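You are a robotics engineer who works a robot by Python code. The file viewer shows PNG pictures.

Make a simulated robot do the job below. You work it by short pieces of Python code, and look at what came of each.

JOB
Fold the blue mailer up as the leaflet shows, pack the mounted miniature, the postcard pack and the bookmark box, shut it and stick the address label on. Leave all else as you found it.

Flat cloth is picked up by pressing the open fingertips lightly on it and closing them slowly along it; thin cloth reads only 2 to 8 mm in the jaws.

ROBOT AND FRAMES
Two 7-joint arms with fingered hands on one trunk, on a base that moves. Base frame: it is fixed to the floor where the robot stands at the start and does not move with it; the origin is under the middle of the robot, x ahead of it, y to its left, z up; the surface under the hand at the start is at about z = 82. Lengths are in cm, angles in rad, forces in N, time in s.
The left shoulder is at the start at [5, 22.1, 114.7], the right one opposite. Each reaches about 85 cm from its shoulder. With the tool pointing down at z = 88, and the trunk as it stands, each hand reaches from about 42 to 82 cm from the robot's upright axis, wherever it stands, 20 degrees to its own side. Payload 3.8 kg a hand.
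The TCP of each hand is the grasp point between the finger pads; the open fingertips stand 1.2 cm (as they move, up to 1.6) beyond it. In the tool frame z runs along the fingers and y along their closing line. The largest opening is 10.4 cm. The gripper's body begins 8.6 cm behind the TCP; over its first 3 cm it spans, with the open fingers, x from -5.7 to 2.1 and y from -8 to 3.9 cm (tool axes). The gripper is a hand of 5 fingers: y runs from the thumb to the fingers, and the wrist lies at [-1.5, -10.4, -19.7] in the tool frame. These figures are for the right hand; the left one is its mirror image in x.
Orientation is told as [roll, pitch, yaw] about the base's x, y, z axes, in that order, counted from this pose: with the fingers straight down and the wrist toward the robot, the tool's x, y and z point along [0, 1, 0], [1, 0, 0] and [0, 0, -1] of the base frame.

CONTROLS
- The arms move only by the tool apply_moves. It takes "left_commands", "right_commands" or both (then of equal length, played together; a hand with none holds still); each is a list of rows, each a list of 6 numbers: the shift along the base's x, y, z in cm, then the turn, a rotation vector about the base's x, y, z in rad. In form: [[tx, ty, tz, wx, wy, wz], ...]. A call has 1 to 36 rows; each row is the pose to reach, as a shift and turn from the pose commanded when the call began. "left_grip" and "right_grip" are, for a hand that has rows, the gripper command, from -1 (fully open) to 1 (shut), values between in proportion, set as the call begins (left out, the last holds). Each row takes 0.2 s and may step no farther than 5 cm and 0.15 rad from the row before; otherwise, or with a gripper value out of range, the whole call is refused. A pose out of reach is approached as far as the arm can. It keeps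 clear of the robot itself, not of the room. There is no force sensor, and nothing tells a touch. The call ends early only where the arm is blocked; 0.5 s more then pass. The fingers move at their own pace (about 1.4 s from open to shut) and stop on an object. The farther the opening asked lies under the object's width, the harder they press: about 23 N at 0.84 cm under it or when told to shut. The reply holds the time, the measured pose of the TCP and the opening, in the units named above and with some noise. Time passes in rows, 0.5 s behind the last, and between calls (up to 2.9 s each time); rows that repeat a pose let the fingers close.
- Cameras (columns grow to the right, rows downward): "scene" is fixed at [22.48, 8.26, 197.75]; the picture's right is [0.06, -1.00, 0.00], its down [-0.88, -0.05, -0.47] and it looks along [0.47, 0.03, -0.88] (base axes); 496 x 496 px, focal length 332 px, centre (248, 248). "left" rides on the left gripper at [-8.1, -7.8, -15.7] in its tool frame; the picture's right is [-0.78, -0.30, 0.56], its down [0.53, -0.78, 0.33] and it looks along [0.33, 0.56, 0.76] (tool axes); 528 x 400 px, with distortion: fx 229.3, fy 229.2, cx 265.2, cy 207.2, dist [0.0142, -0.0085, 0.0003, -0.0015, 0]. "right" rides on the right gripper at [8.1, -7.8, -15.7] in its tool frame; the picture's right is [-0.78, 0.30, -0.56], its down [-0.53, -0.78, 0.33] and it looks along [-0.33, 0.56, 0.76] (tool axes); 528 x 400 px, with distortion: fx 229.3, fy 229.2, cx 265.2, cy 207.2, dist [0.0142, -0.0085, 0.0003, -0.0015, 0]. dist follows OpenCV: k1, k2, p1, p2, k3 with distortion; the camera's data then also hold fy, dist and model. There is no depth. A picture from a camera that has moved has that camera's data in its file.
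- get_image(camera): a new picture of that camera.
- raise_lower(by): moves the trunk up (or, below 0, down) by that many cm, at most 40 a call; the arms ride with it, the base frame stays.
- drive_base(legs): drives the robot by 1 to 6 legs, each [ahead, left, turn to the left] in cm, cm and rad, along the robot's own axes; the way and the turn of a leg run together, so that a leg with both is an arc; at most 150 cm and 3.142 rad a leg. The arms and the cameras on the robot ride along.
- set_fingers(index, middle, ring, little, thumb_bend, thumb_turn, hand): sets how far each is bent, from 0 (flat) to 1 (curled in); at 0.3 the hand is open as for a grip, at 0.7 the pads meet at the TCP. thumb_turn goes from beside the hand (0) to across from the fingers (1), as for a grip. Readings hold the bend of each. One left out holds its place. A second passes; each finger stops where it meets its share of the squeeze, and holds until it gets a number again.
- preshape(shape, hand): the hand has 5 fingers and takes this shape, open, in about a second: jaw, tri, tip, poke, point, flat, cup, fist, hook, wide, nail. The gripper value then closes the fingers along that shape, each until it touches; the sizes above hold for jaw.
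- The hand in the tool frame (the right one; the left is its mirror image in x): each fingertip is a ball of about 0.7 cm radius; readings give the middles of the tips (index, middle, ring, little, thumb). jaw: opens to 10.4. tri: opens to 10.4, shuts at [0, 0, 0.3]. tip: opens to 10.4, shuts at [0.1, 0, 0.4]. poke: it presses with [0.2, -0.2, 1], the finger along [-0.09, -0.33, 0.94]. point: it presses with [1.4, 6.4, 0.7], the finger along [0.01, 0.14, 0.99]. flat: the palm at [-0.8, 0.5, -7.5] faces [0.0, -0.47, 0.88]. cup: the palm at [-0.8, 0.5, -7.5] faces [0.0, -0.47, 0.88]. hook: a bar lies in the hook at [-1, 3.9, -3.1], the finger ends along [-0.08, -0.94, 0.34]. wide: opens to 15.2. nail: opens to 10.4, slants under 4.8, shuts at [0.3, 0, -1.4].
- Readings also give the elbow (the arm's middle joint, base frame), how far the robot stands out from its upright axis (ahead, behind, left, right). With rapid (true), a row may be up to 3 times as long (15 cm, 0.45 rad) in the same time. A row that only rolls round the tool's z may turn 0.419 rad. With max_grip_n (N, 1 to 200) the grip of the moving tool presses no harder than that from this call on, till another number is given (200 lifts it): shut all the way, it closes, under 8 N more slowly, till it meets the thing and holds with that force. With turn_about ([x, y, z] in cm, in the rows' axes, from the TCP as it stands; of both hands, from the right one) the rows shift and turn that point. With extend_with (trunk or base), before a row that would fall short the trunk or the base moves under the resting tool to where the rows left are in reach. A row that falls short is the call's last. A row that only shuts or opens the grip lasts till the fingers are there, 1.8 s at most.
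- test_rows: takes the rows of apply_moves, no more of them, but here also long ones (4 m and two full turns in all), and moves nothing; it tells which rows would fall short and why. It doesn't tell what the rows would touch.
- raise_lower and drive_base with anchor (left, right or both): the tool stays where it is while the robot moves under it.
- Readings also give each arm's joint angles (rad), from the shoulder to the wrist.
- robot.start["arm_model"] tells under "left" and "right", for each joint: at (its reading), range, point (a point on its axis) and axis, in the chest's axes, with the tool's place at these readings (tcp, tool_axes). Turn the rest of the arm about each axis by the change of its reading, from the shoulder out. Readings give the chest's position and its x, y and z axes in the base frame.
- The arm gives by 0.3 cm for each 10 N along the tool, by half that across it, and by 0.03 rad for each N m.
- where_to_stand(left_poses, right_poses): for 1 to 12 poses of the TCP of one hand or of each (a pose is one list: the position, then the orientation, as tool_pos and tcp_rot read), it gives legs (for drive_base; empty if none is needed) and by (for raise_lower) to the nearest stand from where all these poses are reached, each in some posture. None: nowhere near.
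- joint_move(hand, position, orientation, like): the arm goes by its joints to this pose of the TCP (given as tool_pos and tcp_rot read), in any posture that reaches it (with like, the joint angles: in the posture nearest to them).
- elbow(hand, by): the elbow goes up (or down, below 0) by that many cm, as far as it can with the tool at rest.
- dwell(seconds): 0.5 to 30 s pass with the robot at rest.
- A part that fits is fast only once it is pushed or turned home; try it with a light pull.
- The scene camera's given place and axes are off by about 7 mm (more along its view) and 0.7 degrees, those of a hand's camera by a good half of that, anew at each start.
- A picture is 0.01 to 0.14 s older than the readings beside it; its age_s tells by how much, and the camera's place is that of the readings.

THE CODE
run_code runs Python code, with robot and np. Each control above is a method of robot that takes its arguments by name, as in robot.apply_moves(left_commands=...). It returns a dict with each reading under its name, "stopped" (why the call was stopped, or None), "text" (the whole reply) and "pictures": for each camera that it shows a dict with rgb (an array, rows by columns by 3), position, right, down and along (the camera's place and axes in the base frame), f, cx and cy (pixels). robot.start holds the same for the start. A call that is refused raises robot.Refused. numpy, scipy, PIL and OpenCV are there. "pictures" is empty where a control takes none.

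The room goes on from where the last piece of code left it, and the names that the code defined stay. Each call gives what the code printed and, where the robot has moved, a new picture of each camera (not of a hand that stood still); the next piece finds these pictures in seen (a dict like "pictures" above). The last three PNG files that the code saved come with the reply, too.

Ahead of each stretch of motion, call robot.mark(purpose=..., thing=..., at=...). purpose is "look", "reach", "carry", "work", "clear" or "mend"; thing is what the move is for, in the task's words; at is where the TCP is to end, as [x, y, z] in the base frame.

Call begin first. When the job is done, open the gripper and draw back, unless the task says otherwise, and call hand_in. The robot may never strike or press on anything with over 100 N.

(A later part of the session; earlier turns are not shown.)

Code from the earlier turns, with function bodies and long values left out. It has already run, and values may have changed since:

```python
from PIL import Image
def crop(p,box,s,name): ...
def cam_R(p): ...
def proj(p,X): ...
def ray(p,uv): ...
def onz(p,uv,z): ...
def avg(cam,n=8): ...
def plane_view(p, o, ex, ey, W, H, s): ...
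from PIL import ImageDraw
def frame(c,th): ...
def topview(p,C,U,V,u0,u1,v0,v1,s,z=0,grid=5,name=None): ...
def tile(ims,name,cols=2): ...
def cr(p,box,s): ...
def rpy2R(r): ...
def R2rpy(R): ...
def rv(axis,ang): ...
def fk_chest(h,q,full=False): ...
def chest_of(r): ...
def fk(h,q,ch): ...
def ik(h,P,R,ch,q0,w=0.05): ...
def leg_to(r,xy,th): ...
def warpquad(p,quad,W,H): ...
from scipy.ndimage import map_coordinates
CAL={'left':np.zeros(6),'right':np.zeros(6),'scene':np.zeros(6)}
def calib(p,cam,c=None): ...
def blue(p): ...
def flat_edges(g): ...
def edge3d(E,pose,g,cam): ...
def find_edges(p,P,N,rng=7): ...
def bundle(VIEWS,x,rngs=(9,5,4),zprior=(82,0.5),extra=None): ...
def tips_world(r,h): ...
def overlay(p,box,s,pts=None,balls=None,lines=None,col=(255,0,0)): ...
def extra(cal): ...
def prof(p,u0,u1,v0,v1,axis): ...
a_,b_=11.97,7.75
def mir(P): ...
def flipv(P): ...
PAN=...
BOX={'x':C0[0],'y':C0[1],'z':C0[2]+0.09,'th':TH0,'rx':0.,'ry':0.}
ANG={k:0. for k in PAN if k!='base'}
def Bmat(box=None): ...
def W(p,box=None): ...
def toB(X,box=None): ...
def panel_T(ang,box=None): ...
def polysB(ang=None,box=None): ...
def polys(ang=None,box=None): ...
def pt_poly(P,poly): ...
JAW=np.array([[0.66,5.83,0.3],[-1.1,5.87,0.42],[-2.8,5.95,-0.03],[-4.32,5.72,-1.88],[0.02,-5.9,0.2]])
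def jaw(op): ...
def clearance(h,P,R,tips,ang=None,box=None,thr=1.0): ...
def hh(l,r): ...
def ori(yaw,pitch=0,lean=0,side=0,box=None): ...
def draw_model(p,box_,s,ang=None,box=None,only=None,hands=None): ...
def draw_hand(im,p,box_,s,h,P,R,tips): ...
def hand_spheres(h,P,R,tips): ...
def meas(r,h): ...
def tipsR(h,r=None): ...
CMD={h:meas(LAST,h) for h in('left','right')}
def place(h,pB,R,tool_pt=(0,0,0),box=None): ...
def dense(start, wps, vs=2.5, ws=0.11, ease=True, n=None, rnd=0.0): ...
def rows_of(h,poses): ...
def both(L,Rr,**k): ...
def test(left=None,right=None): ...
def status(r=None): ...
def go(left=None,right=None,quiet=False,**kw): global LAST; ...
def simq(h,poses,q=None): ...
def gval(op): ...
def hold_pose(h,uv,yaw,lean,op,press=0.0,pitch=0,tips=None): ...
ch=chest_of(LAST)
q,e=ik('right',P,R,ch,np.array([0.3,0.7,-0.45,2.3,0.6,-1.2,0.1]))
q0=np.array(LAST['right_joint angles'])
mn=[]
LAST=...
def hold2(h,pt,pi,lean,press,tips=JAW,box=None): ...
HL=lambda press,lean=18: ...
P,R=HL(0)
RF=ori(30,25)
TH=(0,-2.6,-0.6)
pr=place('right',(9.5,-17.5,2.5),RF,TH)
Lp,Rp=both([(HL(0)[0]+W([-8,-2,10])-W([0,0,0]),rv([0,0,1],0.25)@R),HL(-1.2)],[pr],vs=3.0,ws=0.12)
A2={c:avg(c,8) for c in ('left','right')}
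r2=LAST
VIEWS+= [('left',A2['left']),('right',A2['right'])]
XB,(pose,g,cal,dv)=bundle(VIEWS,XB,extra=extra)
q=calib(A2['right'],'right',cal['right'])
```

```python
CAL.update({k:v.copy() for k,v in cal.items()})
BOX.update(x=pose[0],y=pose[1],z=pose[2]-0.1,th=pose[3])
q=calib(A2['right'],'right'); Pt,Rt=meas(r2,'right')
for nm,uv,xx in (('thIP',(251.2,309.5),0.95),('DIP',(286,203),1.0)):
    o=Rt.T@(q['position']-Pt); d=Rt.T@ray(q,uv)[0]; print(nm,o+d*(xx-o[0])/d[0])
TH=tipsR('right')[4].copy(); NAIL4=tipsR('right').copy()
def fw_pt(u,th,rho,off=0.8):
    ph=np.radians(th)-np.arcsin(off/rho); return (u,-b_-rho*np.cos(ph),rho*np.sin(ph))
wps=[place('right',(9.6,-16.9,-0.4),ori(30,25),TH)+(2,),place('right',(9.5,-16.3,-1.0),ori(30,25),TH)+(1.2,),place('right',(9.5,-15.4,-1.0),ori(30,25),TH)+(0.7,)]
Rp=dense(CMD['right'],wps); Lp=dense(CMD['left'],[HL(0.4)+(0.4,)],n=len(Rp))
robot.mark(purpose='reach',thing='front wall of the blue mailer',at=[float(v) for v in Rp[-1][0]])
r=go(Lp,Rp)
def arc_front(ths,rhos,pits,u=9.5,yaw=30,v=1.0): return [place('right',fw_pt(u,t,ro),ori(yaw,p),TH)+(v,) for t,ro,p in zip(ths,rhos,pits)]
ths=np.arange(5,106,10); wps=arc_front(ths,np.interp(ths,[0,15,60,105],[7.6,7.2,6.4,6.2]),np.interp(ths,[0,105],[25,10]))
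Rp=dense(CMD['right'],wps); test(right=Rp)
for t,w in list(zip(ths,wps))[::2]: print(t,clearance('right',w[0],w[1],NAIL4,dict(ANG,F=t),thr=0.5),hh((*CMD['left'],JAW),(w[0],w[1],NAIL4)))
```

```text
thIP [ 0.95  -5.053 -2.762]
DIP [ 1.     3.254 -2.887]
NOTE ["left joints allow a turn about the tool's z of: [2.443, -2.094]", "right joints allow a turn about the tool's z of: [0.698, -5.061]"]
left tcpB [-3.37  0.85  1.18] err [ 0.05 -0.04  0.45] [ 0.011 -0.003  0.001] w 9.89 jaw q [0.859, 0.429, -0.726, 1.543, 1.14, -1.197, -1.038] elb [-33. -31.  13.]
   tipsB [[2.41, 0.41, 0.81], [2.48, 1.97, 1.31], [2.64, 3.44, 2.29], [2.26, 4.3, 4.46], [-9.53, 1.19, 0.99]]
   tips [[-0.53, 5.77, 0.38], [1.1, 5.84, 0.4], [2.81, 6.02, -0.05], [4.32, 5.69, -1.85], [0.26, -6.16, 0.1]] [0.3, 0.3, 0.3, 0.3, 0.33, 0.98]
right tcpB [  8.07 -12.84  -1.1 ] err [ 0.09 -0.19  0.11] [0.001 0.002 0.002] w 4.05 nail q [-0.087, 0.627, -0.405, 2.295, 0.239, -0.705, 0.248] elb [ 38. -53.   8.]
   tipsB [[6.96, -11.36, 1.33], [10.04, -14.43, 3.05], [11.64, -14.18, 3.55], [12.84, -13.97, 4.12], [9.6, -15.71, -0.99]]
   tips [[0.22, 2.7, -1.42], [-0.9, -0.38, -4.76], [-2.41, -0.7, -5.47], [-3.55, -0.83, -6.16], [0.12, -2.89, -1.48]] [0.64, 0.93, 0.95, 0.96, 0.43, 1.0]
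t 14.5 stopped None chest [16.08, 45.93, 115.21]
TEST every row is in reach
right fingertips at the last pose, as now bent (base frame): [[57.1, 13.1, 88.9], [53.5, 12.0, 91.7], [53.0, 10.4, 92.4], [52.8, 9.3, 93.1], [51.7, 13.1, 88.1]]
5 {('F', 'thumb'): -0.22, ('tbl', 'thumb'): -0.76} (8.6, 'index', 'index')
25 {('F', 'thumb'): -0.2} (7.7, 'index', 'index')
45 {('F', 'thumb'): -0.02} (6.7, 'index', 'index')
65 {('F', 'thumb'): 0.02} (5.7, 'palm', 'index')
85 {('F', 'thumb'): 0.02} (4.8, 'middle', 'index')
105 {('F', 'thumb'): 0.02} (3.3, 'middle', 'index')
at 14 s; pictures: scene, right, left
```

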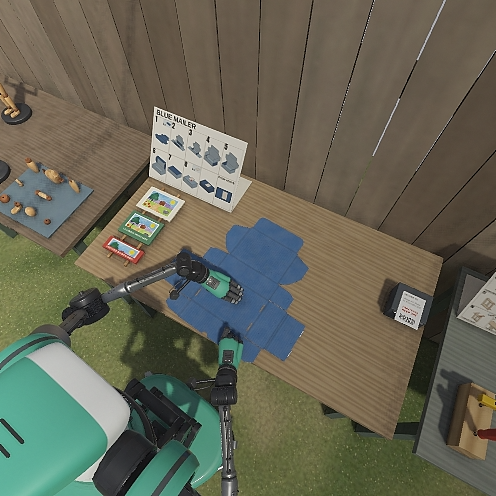

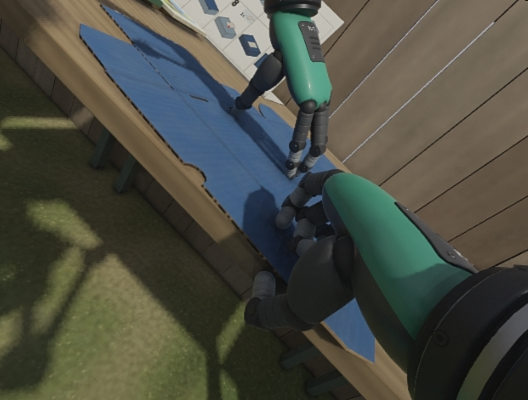

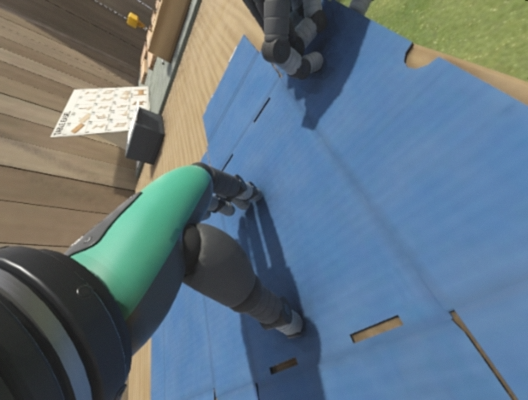

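```python
def snap(cams=('left','right','scene'),n=5): return {c:calib(avg(c,n),c) for c in cams}
A=snap()
def gam(im,g=0.6): return Image.fromarray((255*(np.array(im)/255.)**g).astype(np.uint8))
q=A['right']
te=W([[-30,-18.8,-0.1],[30,-11.88,-0.1]])
gam(overlay(q,np.array((180,150,380,370)),5,balls=tips_world(LAST,'right'),lines=[np.r_[v,v[:1]] for k,v in polys().items() if k in('F','EFr')]+[np.linspace(te[0],te[1],10)])).save('a.png')
gam(cr(q,(210,220,310,340),9)).save('b.png')
draw_model(A['left'],(140,0,528,400),2.7).save('c.png')
```

```text
at 14 s; pictures: a.png, b.png, c.png
```

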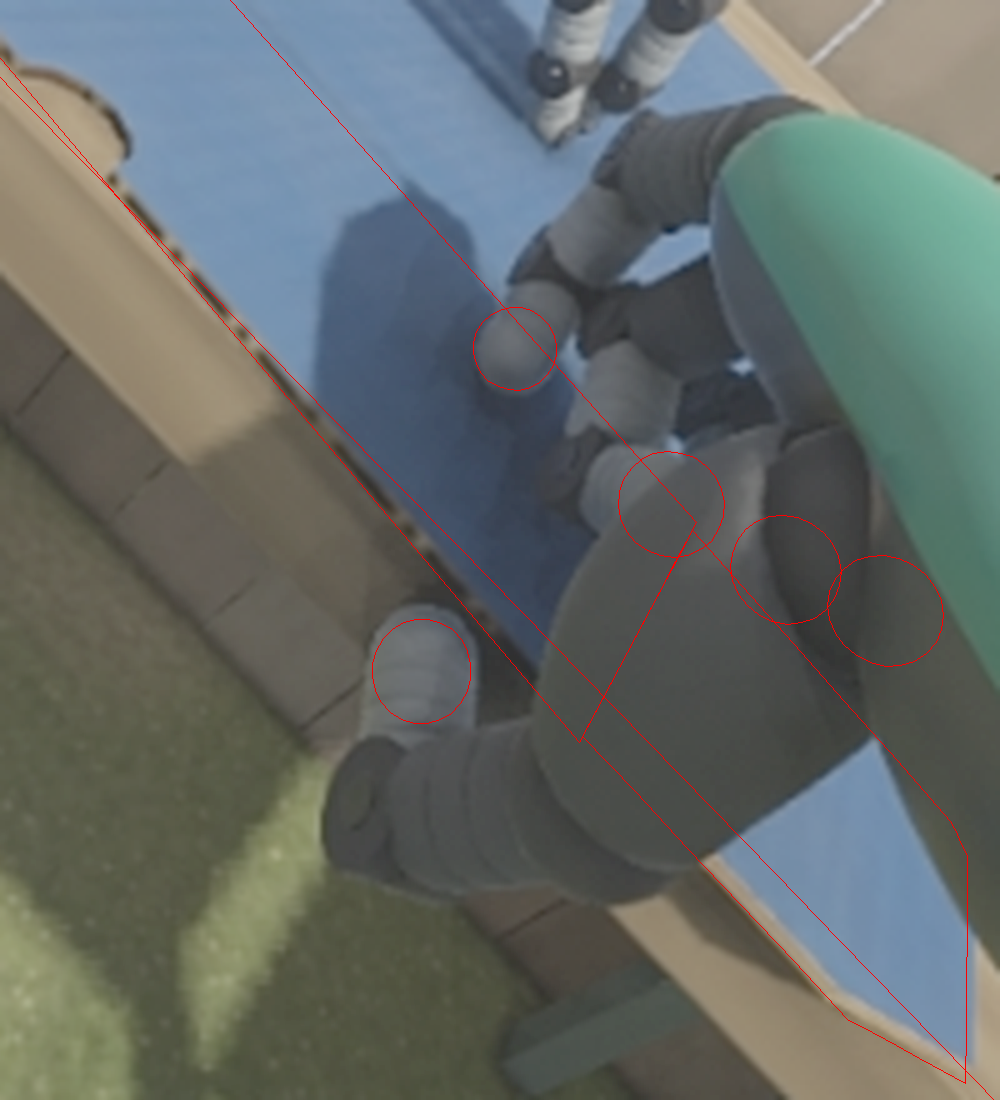

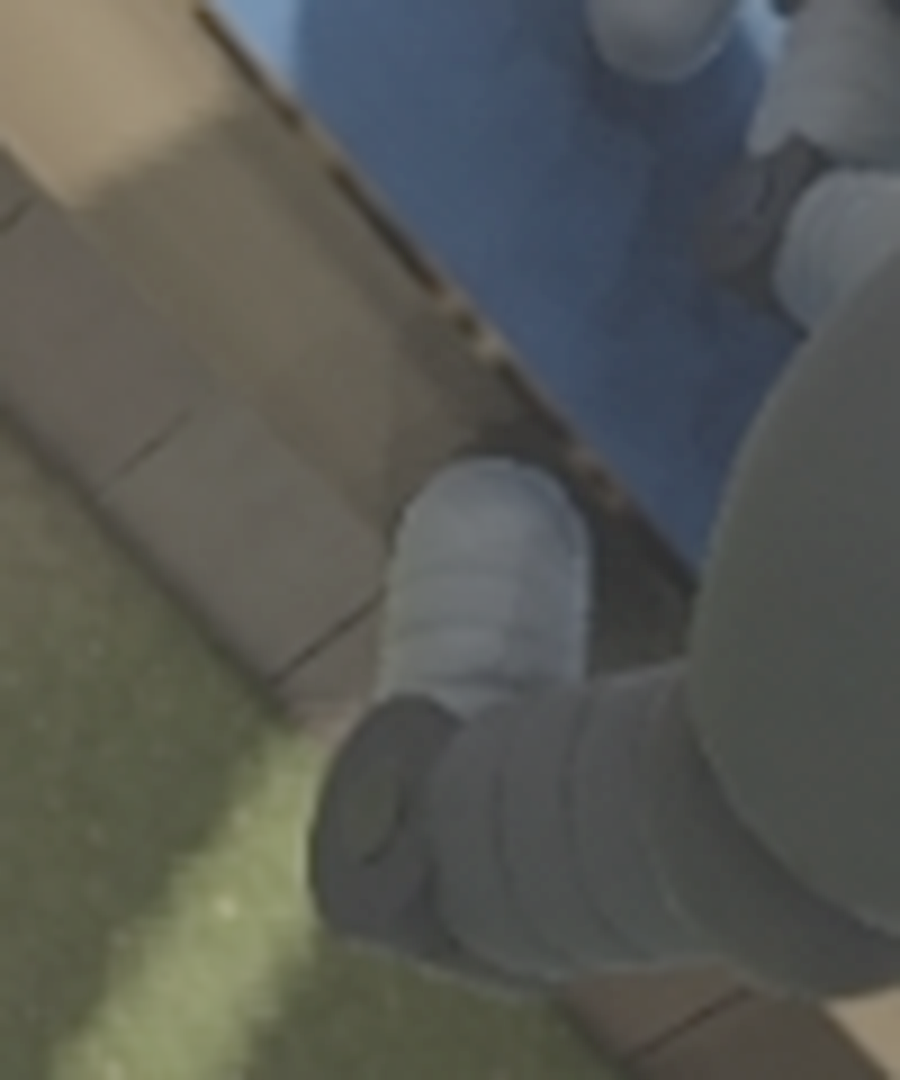

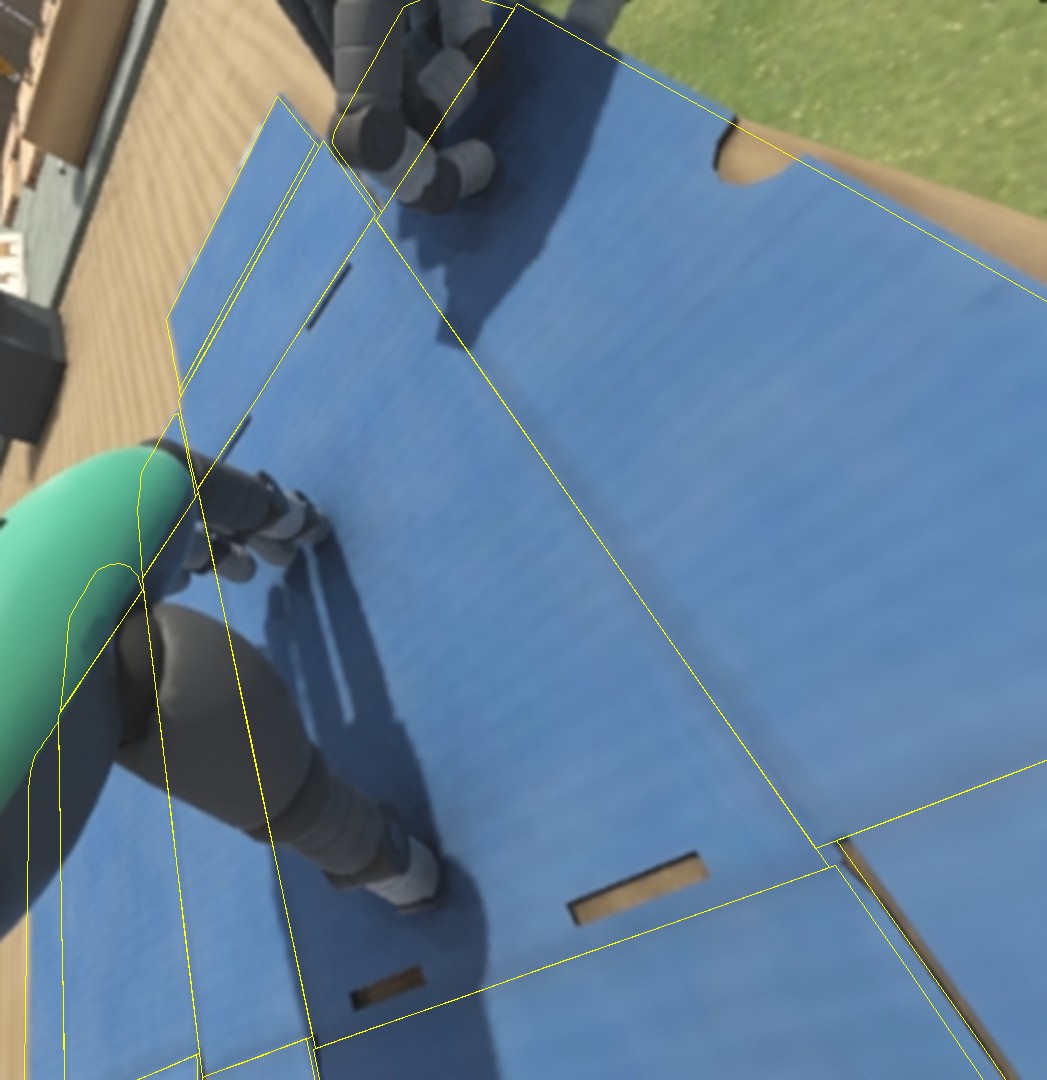

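```python
ths=np.arange(15,106,10)
wps=[place('right',(9.5,-15.72,-0.7),ori(30,25),TH)+(0.5,),place('right',(9.5,-15.68,0.35),ori(30,25),TH)+(0.6,)]+arc_front(ths,np.interp(ths,[15,30,60,105],[7.45,6.9,6.4,6.2]),np.interp(ths,[0,105],[25,10]),v=1.2)
Rp=dense(CMD['right'],wps)
robot.mark(purpose='work',thing='front wall of the blue mailer',at=[float(v) for v in Rp[-1][0]])
r=go(right=Rp)
A3=snap(); r3=LAST
ANG['F']=105
draw_model(A3['right'],(0,0,420,400),2.4).save('a.png'); draw_model(A3['left'],(140,0,528,400),2.5).save('b.png'); draw_model(A3['scene'],(150,205,320,375),6).save('c.png')
```

```text
NOTE ["right joints allow a turn about the tool's z of: [1.745, -3.491]"]
left tcpB [-3.46  0.92  1.24] err [-0.04  0.02  0.51] [ 0.014 -0.     0.   ] w 9.42 jaw q [0.862, 0.429, -0.724, 1.543, 1.14, -1.199, -1.037] elb [-33. -31.  14.]
   tipsB [[1.76, 0.39, 0.8], [2.39, 2.03, 1.36], [2.56, 3.5, 2.34], [2.19, 4.35, 4.52], [-9.17, 0.89, 0.96]]
   tips [[-0.63, 5.21, 0.38], [1.1, 5.84, 0.4], [2.81, 6.02, -0.05], [4.32, 5.69, -1.85], [-0.13, -5.72, 0.1]] [0.34, 0.3, 0.3, 0.3, 0.37, 1.0]
right tcpB [ 7.95 -4.54  5.18] err [-0.11 -0.22  0.05] [ 0.  0. -0.] w 4.05 nail q [0.497, 0.504, -0.483, 2.079, 0.538, -1.271, 0.192] elb [ 35. -39.   9.]
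   tipsB [[6.56, -2.56, 7.04], [9.34, -5.13, 9.8], [10.86, -4.76, 10.44], [11.97, -4.4, 11.1], [9.21, -7.26, 6.25]]
   tips [[0.22, 2.7, -1.42], [-0.9, -0.38, -4.76], [-2.41, -0.7, -5.47], [-3.55, -0.83, -6.16], [0.27, -2.75, -1.58]] [0.64, 0.93, 0.95, 0.96, 0.45, 1.0]
t 17.8 stopped None chest [16.06, 45.95, 115.21]
at 20 s; pictures: scene, right, left, a.png, b.png, c.png
```

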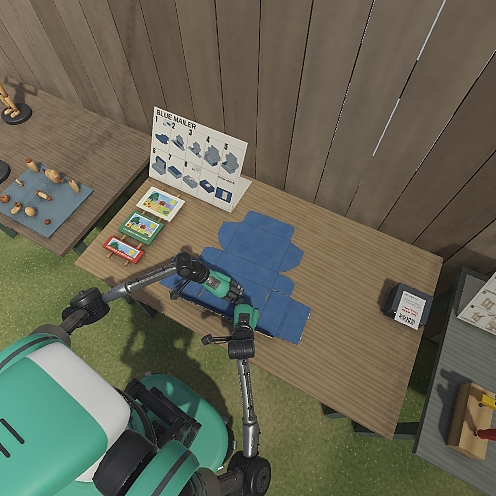

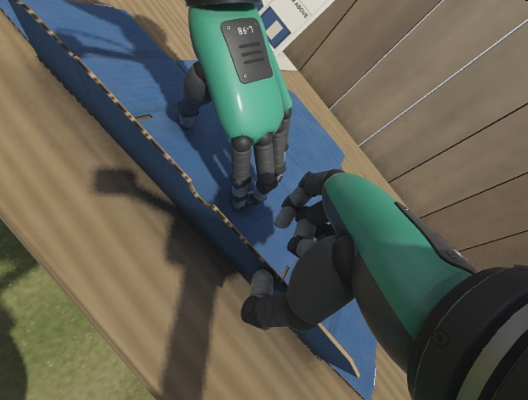

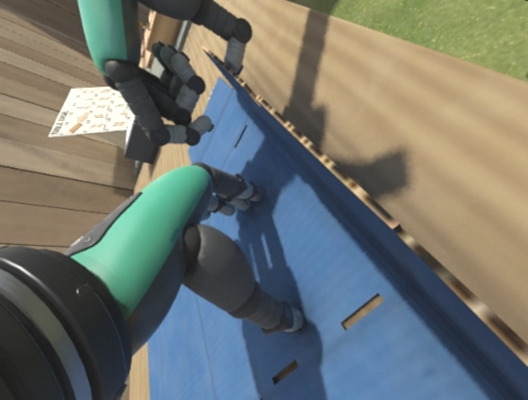

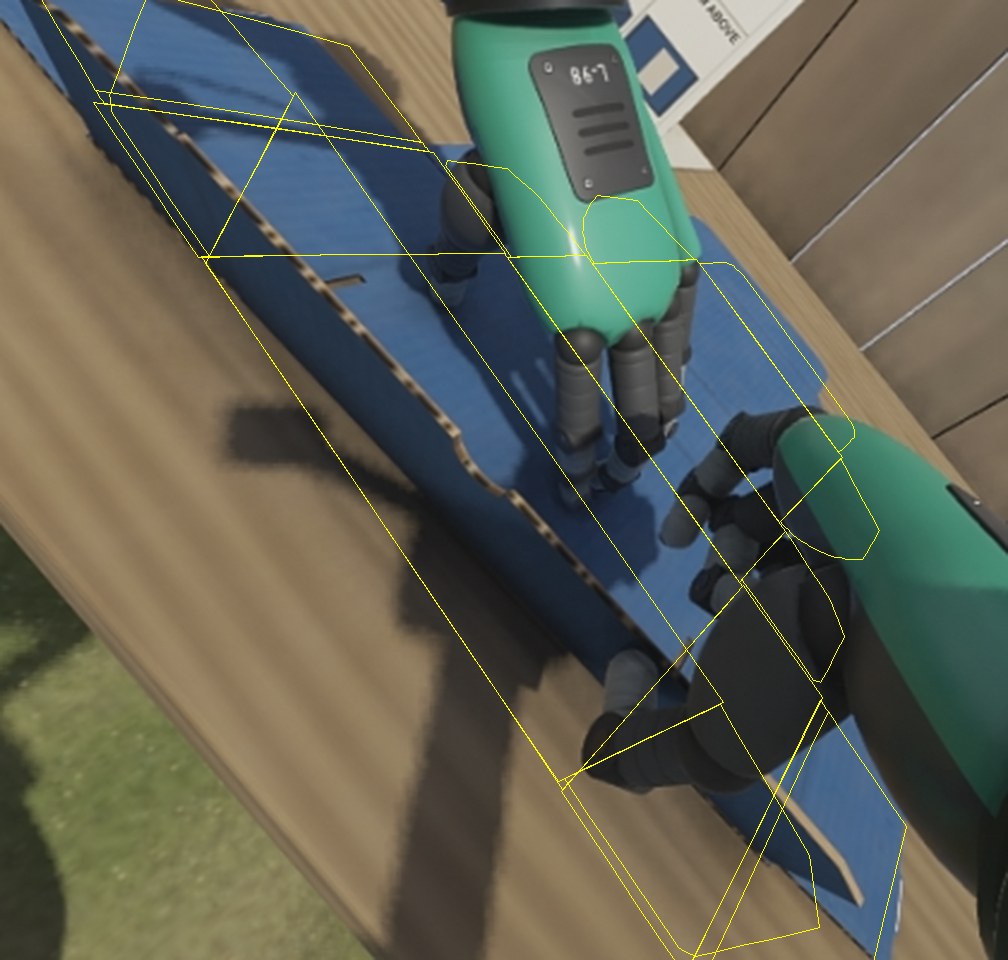

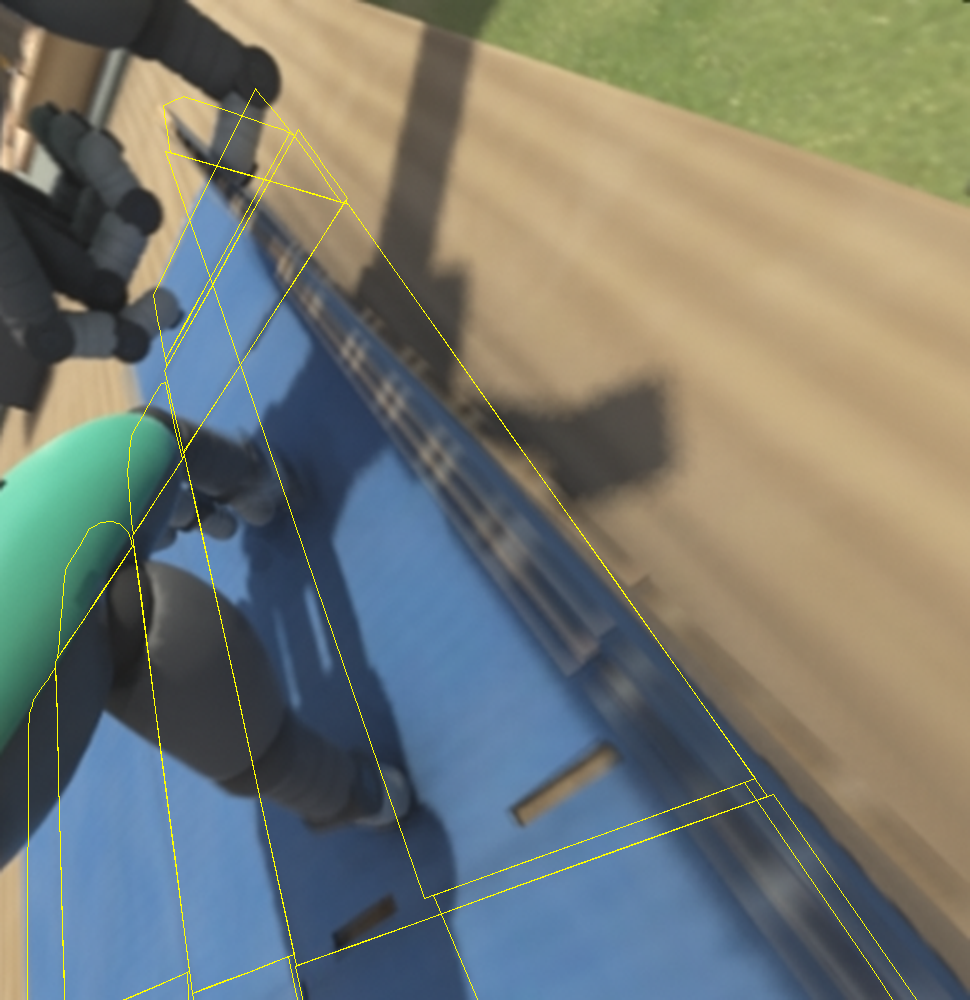

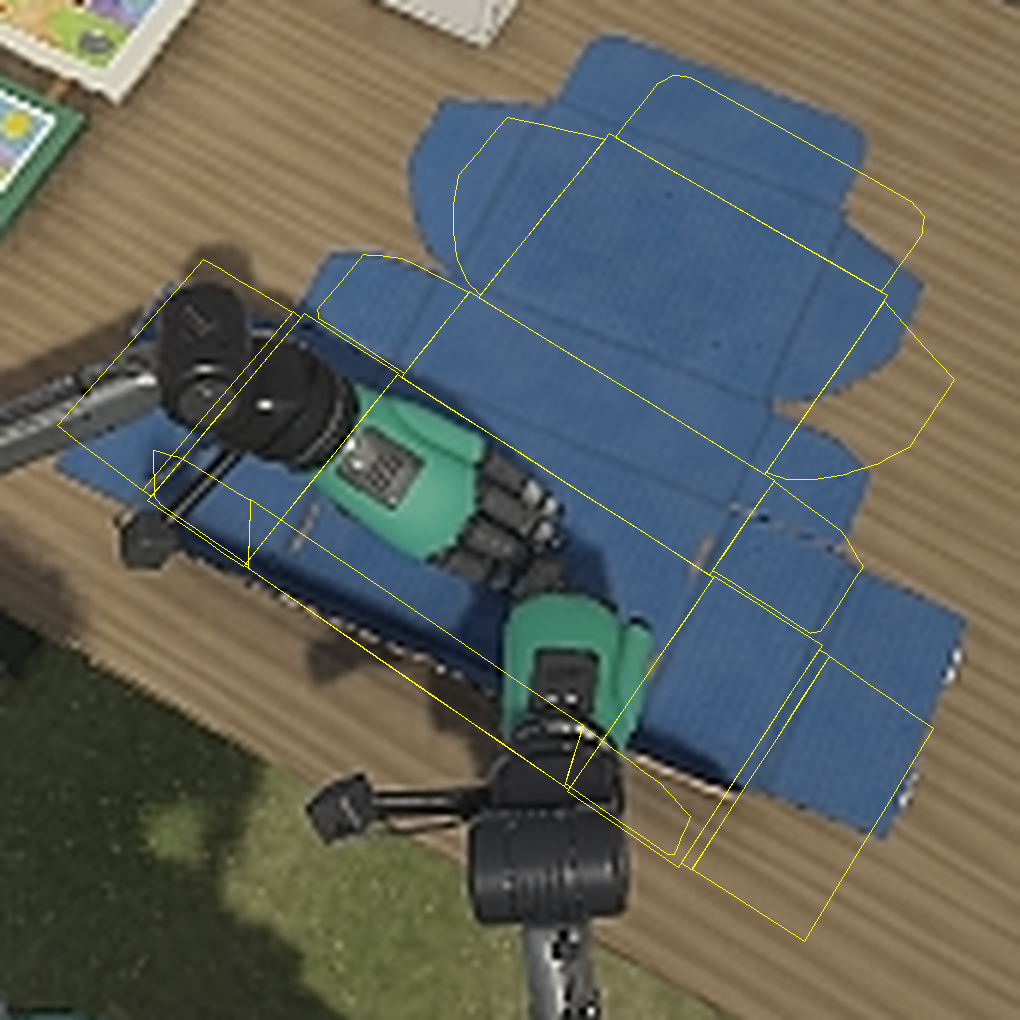

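```python
from scipy.ndimage import gaussian_filter
from scipy.optimize import minimize
# free edges of each panel (not hinges)
def free_samples(step=0.8):
    out=[]
    hinges={k:(np.array(v[1],float),np.array(v[2],float)) for k,v in PAN.items() if v[0]}
    for k,(par,hp,hd,poly) in PAN.items():
        poly=np.array(poly,float); rel=[hinges[j] for j in hinges if j==k or PAN[j][0]==k]
        for i in range(len(poly)):
            a,b=poly[i],poly[(i+1)%len(poly)]; L=np.linalg.norm(b-a)
            if L<1.0: continue
            if any(abs(d[0]*(a-p)[1]-d[1]*(a-p)[0])<0.1 and abs(d[0]*(b-p)[1]-d[1]*(b-p)[0])<0.1 for p,d in rel): continue
            n=max(1,int(L/step))
            for t in (np.arange(n)+.5)/n:
                P=a*(1-t)+b*t
                if k=='F' and abs(P[0])<1.3: continue
                out.append((k,P,(b-a)/L))
    return out
FS=free_samples(); FSK=np.array([f[0] for f in FS]); FSP=np.array([np.r_[f[1],0] for f in FS]); FST=np.array([np.r_[f[2],0] for f in FS])
def fs_world(ang,box,off=0.0):
    T=panel_T(ang,box); P=np.zeros_like(FSP); D=np.zeros_like(FSP)
    for k in PAN:
        m=FSK==k; P[m]=(FSP[m]+[0,0,off])@T[k][0].T+T[k][1]; D[m]=FST[m]@T[k][0].T
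    return W(P,box),D@Bmat(box).T
def visible(p,P,K,ang,box,r=None,margin=0.25):
    o=p['position']; d=P-o; L=np.linalg.norm(d,axis=1); d=d/L[:,None]; vis=np.ones(len(P),bool)
    for k,poly in polys(ang,box).items():
        n=np.cross(poly[1]-poly[0],poly[2]-poly[1]); n/=np.linalg.norm(n); den=d@n; t=((poly[0]-o)@n)/np.where(abs(den)<1e-6,1e-6,den)
        X=o+d*t[:,None]; hit=(t>0)&(t<L-0.4)&(K!=k)
        for i in range(len(poly)): hit&=np.cross(poly[(i+1)%len(poly)]-poly[i],X-poly[i])@n>=0
        vis&=~hit
    r=r or LAST
    for h in('left','right'):
        X,rad,nm=hand_spheres(h,*meas(r,h),tipsR(h,r)); el=np.array(r[h+'_elbow']); wr=X[[i for i,n_ in enumerate(nm) if n_=='wrist'][-1]]
        X=np.r_[X,np.linspace(wr,el,12)]; rad=np.r_[rad,np.full(12,3.5)]
        for x_,r_ in zip(X,rad):
            if np.linalg.norm(x_-o)<r_+2.0: continue
            t=d@(x_-o); dist=np.linalg.norm(o+d*t[:,None]-x_,axis=1); vis&=~((t>0)&(t<L)&(dist<r_+margin))
    uv=proj(p,P); H,Wd=p['rgb'].shape[:2]
    return vis&(uv[:,0]>3)&(uv[:,0]<Wd-4)&(uv[:,1]>3)&(uv[:,1]<H-4)
def fit(A,free,ang=None,box=None,sig=(3,1.5,0.8),only=None,r=None,apply=True,lum=0.0):
    ang=dict(ang or ANG); box=dict(box or BOX); names=[]; 
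    for f_ in free: names+= ['x','y','th'] if f_=='pose' else [f_]
    sc={'x':0.3,'y':0.3,'z':0.2,'th':0.012}
    def setx(x):
        a,b=dict(ang),dict(box)
        for n_,v in zip(names,x):
            if n_ in b: b[n_]+=v*sc.get(n_,2.0)
            else: a[n_]+=v*2.0
        return a,b
    for s in sig:
        G={}; P,D=fs_world(ang,box)
        for c,p in A.items():
            ss=s*(0.6 if c.startswith('scene') else 1.2); B_=np.clip(blue(p),-0.15,0.25); B_=B_+lum*np.log(p['rgb'].astype(float).sum(2)+20)
            gx=gaussian_filter(B_,0.7,order=(0,1)); gy=gaussian_filter(B_,0.7,order=(1,0))
            v=visible(p,P,FSK,ang,box,r)
            if only is not None: v&=np.isin(FSK,only)
            G[c]=(gaussian_filter(gx*gx,ss),gaussian_filter(gx*gy,ss),gaussian_filter(gy*gy,ss),v)
        def cost(x):
            a,b=setx(x); P,D=fs_world(a,b,0.05); tot=0
            for c,p in A.items():
                xx,xy,yy,v=G[c]
                if not v.any(): continue
                uv=proj(p,P[v]); t=proj(p,P[v]+0.1*D[v])-uv; t/=np.linalg.norm(t,axis=1)[:,None]+1e-9; nx,ny=t[:,1],-t[:,0]; co=[uv[:,1],uv[:,0]]
                f=lambda im:map_coordinates(im,co,order=1,mode='nearest')
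                e=f(xx)*(nx*nx-ny*ny)+4*f(xy)*nx*ny+f(yy)*(ny*ny-nx*nx); tot+=np.sqrt(np.maximum(e,0)+1e-5).sum()
            return -tot
        s_=minimize(cost,np.zeros(len(names)),method='Nelder-Mead',options=dict(initial_simplex=np.r_[np.zeros((1,len(names))),np.eye(len(names))*s],xatol=0.03,fatol=1e-3,maxfev=250*len(names)))
        ang,box=setx(s_.x)
    if apply: ANG.update(ang); BOX.update(box)
    print('fit',{n_:round(float(box[n_] if n_ in box else ang[n_]),3 if n_=='th' else 2) for n_ in names},'th deg',round(np.degrees(box['th']),2),'score',round(-s_.fun,2))
    return ang,box
def view(A,boxes=None,only=None,r=None,g=0.8,names=('a.png','b.png','c.png'),cams=None):
    for (c,nm) in zip(cams or list(A),names):
        p=A[c]; H,Wd=p['rgb'].shape[:2]
        if boxes and c in boxes: bx=np.array(boxes[c])
        elif c=='scene': m=proj(p,W([0,5,5]))[0].astype(int); bx=np.array([m[0]-85,m[1]-85,m[0]+85,m[1]+75])
        else: bx=np.array([0,0,Wd,H])
        s=1050/max(bx[2]-bx[0],bx[3]-bx[1]); im=gam(cr(p,bx,s),g); d=ImageDraw.Draw(im)
        P,D=fs_world(ANG,BOX); v=visible(p,P,FSK,ANG,BOX,r,margin=-0.2)
        if only is not None: v&=np.isin(FSK,only)
        for x_,y_ in (proj(p,P[v])+.5-bx[:2])*s: d.ellipse([x_-1.3,y_-1.3,x_+1.3,y_+1.3],fill=(255,0,0))
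        im.save(nm)
BOX0=dict(BOX)
A=snap(n=3)
b=dict(BOX); b['th']+=np.radians(11); piv=W([-9.3,1,0]); c_=piv+rv([0,0,1],np.radians(11))@(W([0,0,0])-piv); b['x'],b['y']=c_[:2]
ANG['F']=75
fit({'scene':A['scene']},['pose'],box=b,sig=(6,3,1.5),only=['T','Wr','Wl','Ir','Il','EBr','EBl'])
fit(A,['pose','F'],sig=(5,2,1)); print(toB(W([0,0,0]),BOX0))
view(A)
```

```text
fit {'x': 64.48, 'y': 16.29, 'th': -0.362} th deg -20.76 score 18.25
fit {'x': 64.51, 'y': 16.32, 'th': -0.366, 'F': 67.5} th deg -20.96 score 37.95
[0.086 2.324 0.   ]
at 25 s; pictures: a.png, b.png, c.png
```

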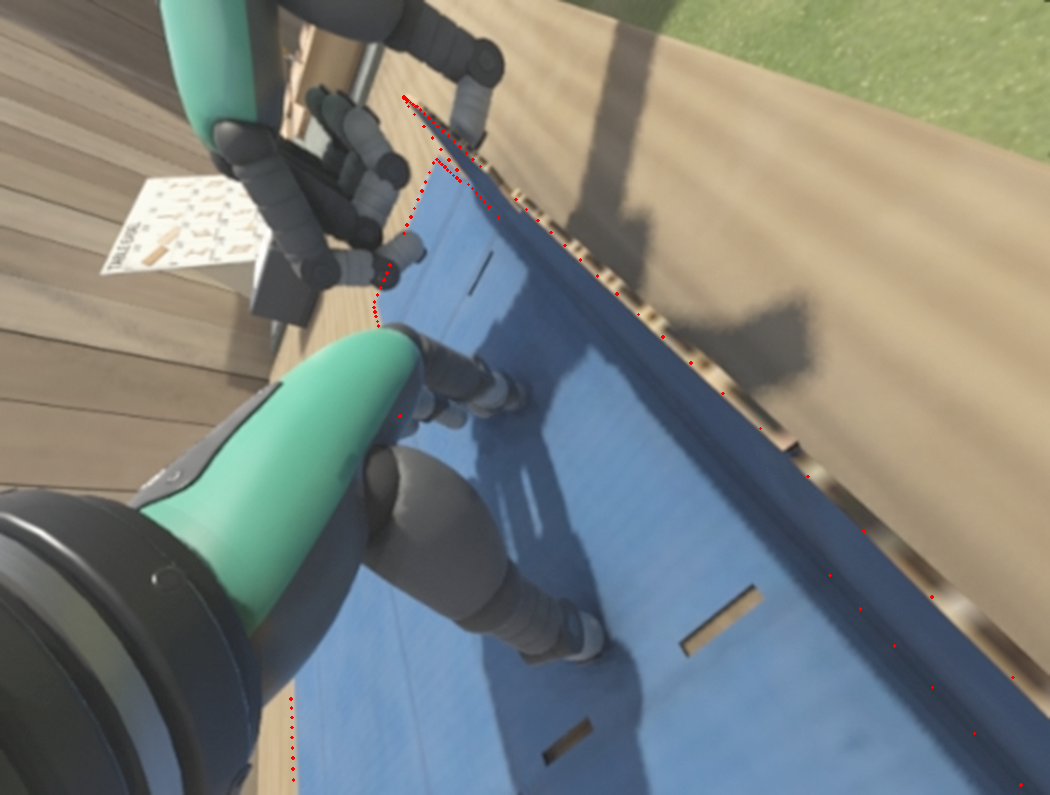

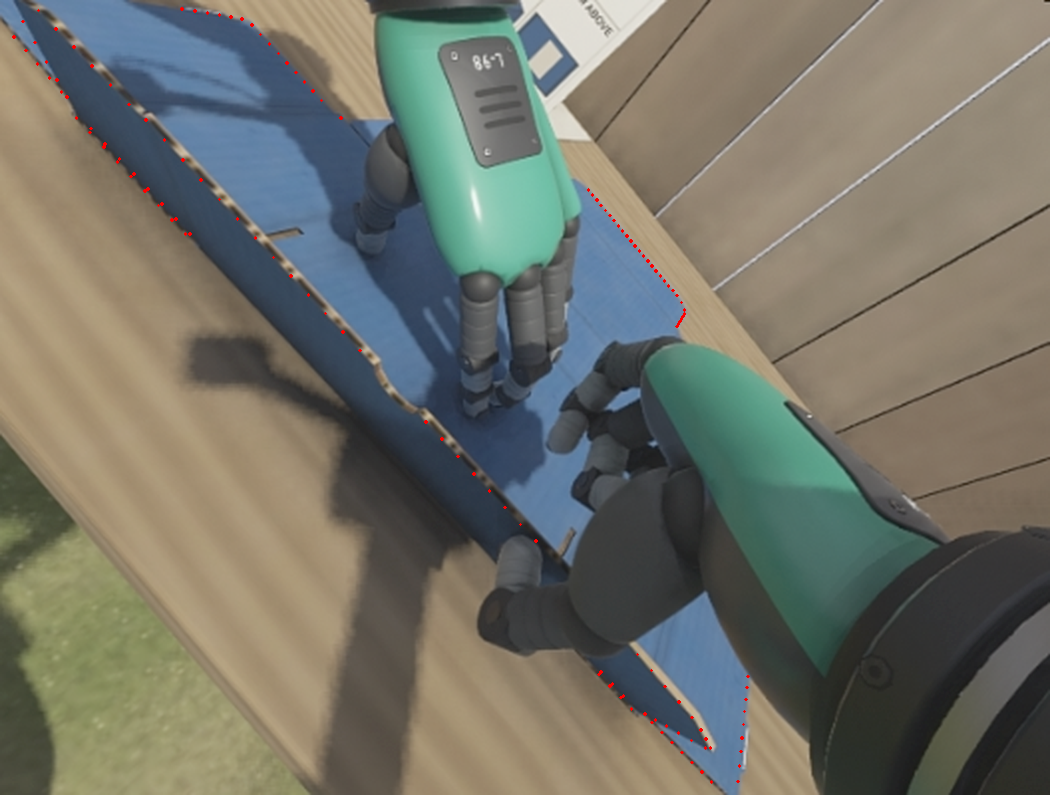

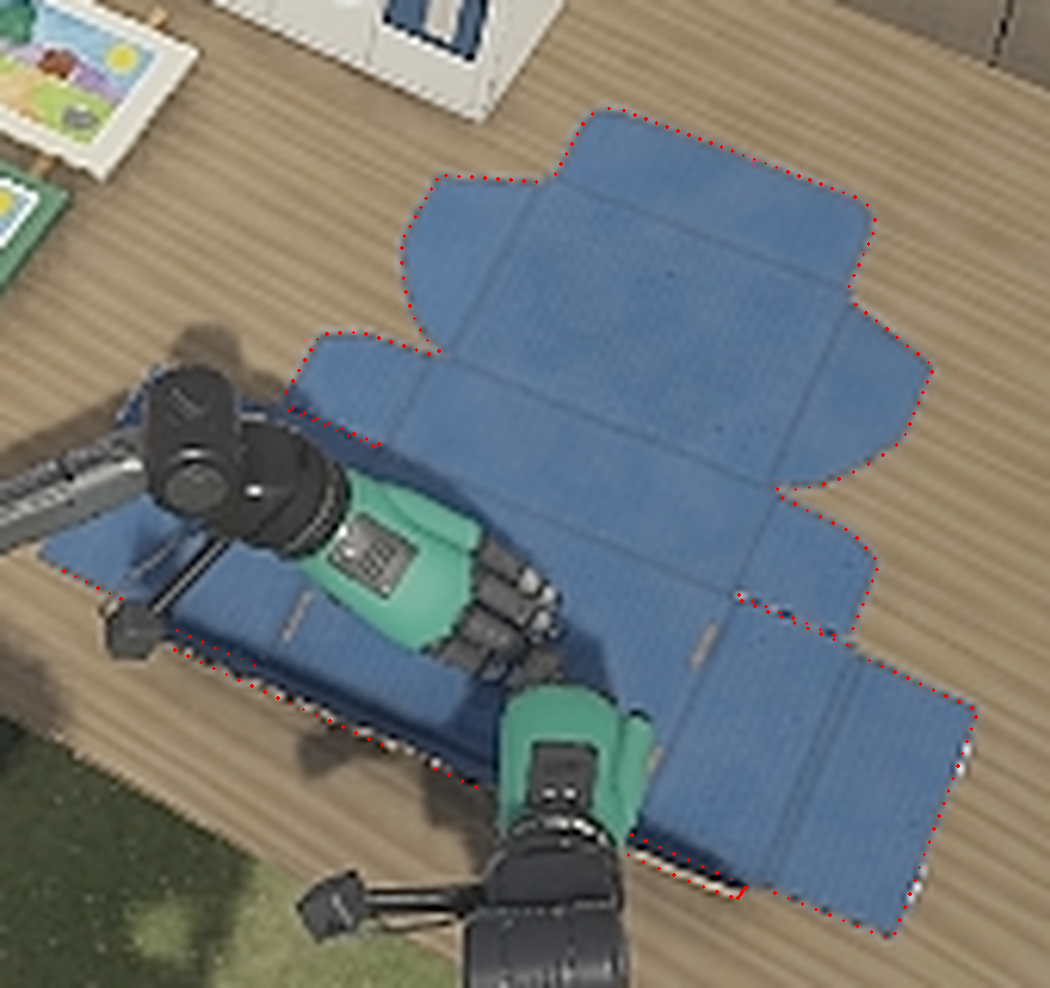

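```python
A=snap(n=2); fit(A,['pose','F'],sig=(1.5,1))
print(toB(tips_world(LAST,'right')).round(2),toB(tips_world(LAST,'left')).round(2))
wps=[place('right',fw_pt(7.2,52,6.9),ori(22,14),TH),place('right',fw_pt(6,35,6.6),ori(22,20),TH)]
Rp=dense(CMD['right'],wps,vs=1.3)
print(hh((*CMD['left'],JAW),(*wps[-1],NAIL4)),clearance('right',*wps[-1],NAIL4,dict(ANG,F=60)))
```

```text
fit {'x': 64.5, 'y': 16.27, 'th': -0.361, 'F': 68.23} th deg -20.7 score 38.27
[[  5.45  -5.96   7.04]
 [  7.72  -8.99   9.8 ]
 [  9.29  -8.89  10.44]
 [ 10.45  -8.74  11.1 ]
 [  7.22 -11.06   6.25]] [[ 1.25 -2.21  0.8 ]
 [ 2.16 -0.71  1.36]
 [ 2.6   0.71  2.34]
 [ 2.38  1.62  4.52]
 [-9.42  0.23  0.96]]
(4.2, 'index', 'index') {('F', 'index'): 0.71, ('F', 'middle'): -0.35, ('F', 'ring'): 0.12, ('F', 'little'): 0.79}
at 28 s; pictures: none, as the robot has not moved
```

```python
wp=place('right',(6.3,-14.0,5.2),ori(20,14),TH)
print(clearance('right',*wp,NAIL4,dict(ANG,F=65)))
robot.mark(purpose='mend',thing='front wall of the blue mailer',at=[float(v) for v in wp[0]])
r=go(right=dense(CMD['right'],[wp],vs=1.0))
```

```text
{('F', 'index'): 0.75}
NOTE ["right joints allow a turn about the tool's z of: [1.745, -3.665]"]
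left tcpB [-3.74 -0.81  1.26] err [ 0.02 -0.03  0.53] [0.011 0.007 0.001] w 9.26 jaw q [0.866, 0.428, -0.731, 1.543, 1.131, -1.204, -1.03] elb [-38. -26.  14.]
   tipsB [[1.92, -2.4, 0.98], [2.22, -0.76, 1.32], [2.66, 0.66, 2.29], [2.46, 1.58, 4.47], [-9.38, 0.38, 1.09]]
   tips [[-0.59, 5.85, 0.19], [1.1, 5.84, 0.4], [2.81, 6.02, -0.05], [4.32, 5.69, -1.85], [0.08, -5.77, 0.1]] [0.31, 0.3, 0.3, 0.3, 0.38, 0.98]
right tcpB [  5.35 -11.06   4.36] err [ 0.04  0.06 -0.04] [ 0.002  0.002 -0.   ] w 4.05 nail q [0.349, 0.546, -0.475, 2.204, 0.463, -1.173, 0.229] elb [ 27. -51.   9.]
   tipsB [[4.37, -9.0, 6.39], [6.73, -12.19, 8.88], [8.31, -12.13, 9.49], [9.48, -12.02, 10.12], [6.25, -14.01, 5.13]]
   tips [[0.22, 2.7, -1.42], [-0.9, -0.38, -4.76], [-2.41, -0.7, -5.47], [-3.55, -0.83, -6.16], [0.17, -2.8, -1.5]] [0.64, 0.93, 0.95, 0.96, 0.43, 1.0]
t 29.6 stopped None chest [16.11, 45.92, 115.21]
at 30 s; pictures: scene, right
```

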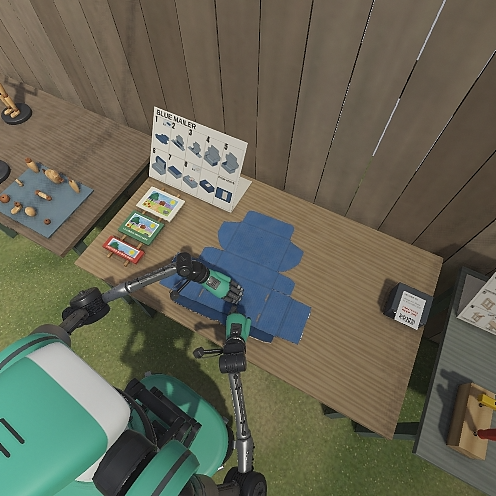

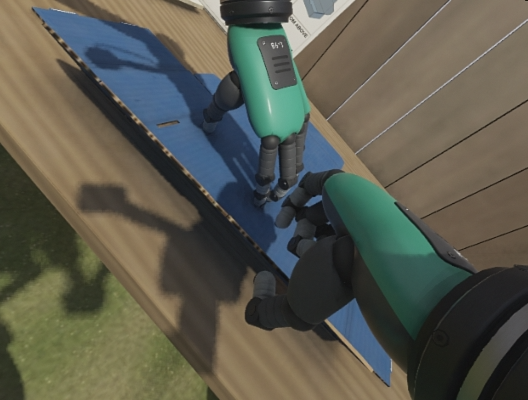

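```python
def scan(A,k,rng,**kw):
    best=None
    import io,contextlib
    for a0 in rng:
        with contextlib.redirect_stdout(io.StringIO()) as f_:
            an,_=fit(A,[k],ang=dict(ANG,**{k:a0}),sig=(1.5,),apply=False,**kw)
        sc=float(f_.getvalue().split()[-1])
        if best is None or sc>best[0]: best=(sc,an[k])
    ANG[k]=best[1]; print(k,best)
A=snap(n=3); scan(A,'F',range(20,80,6)); fit(A,['pose','F'],sig=(1.5,1)); view(A)
```

```text
F (33.18, np.float64(50.234375))
fit {'x': 64.64, 'y': 16.29, 'th': -0.366, 'F': 49.81} th deg -20.97 score 35.69
at 33 s; pictures: a.png, b.png, c.png
```

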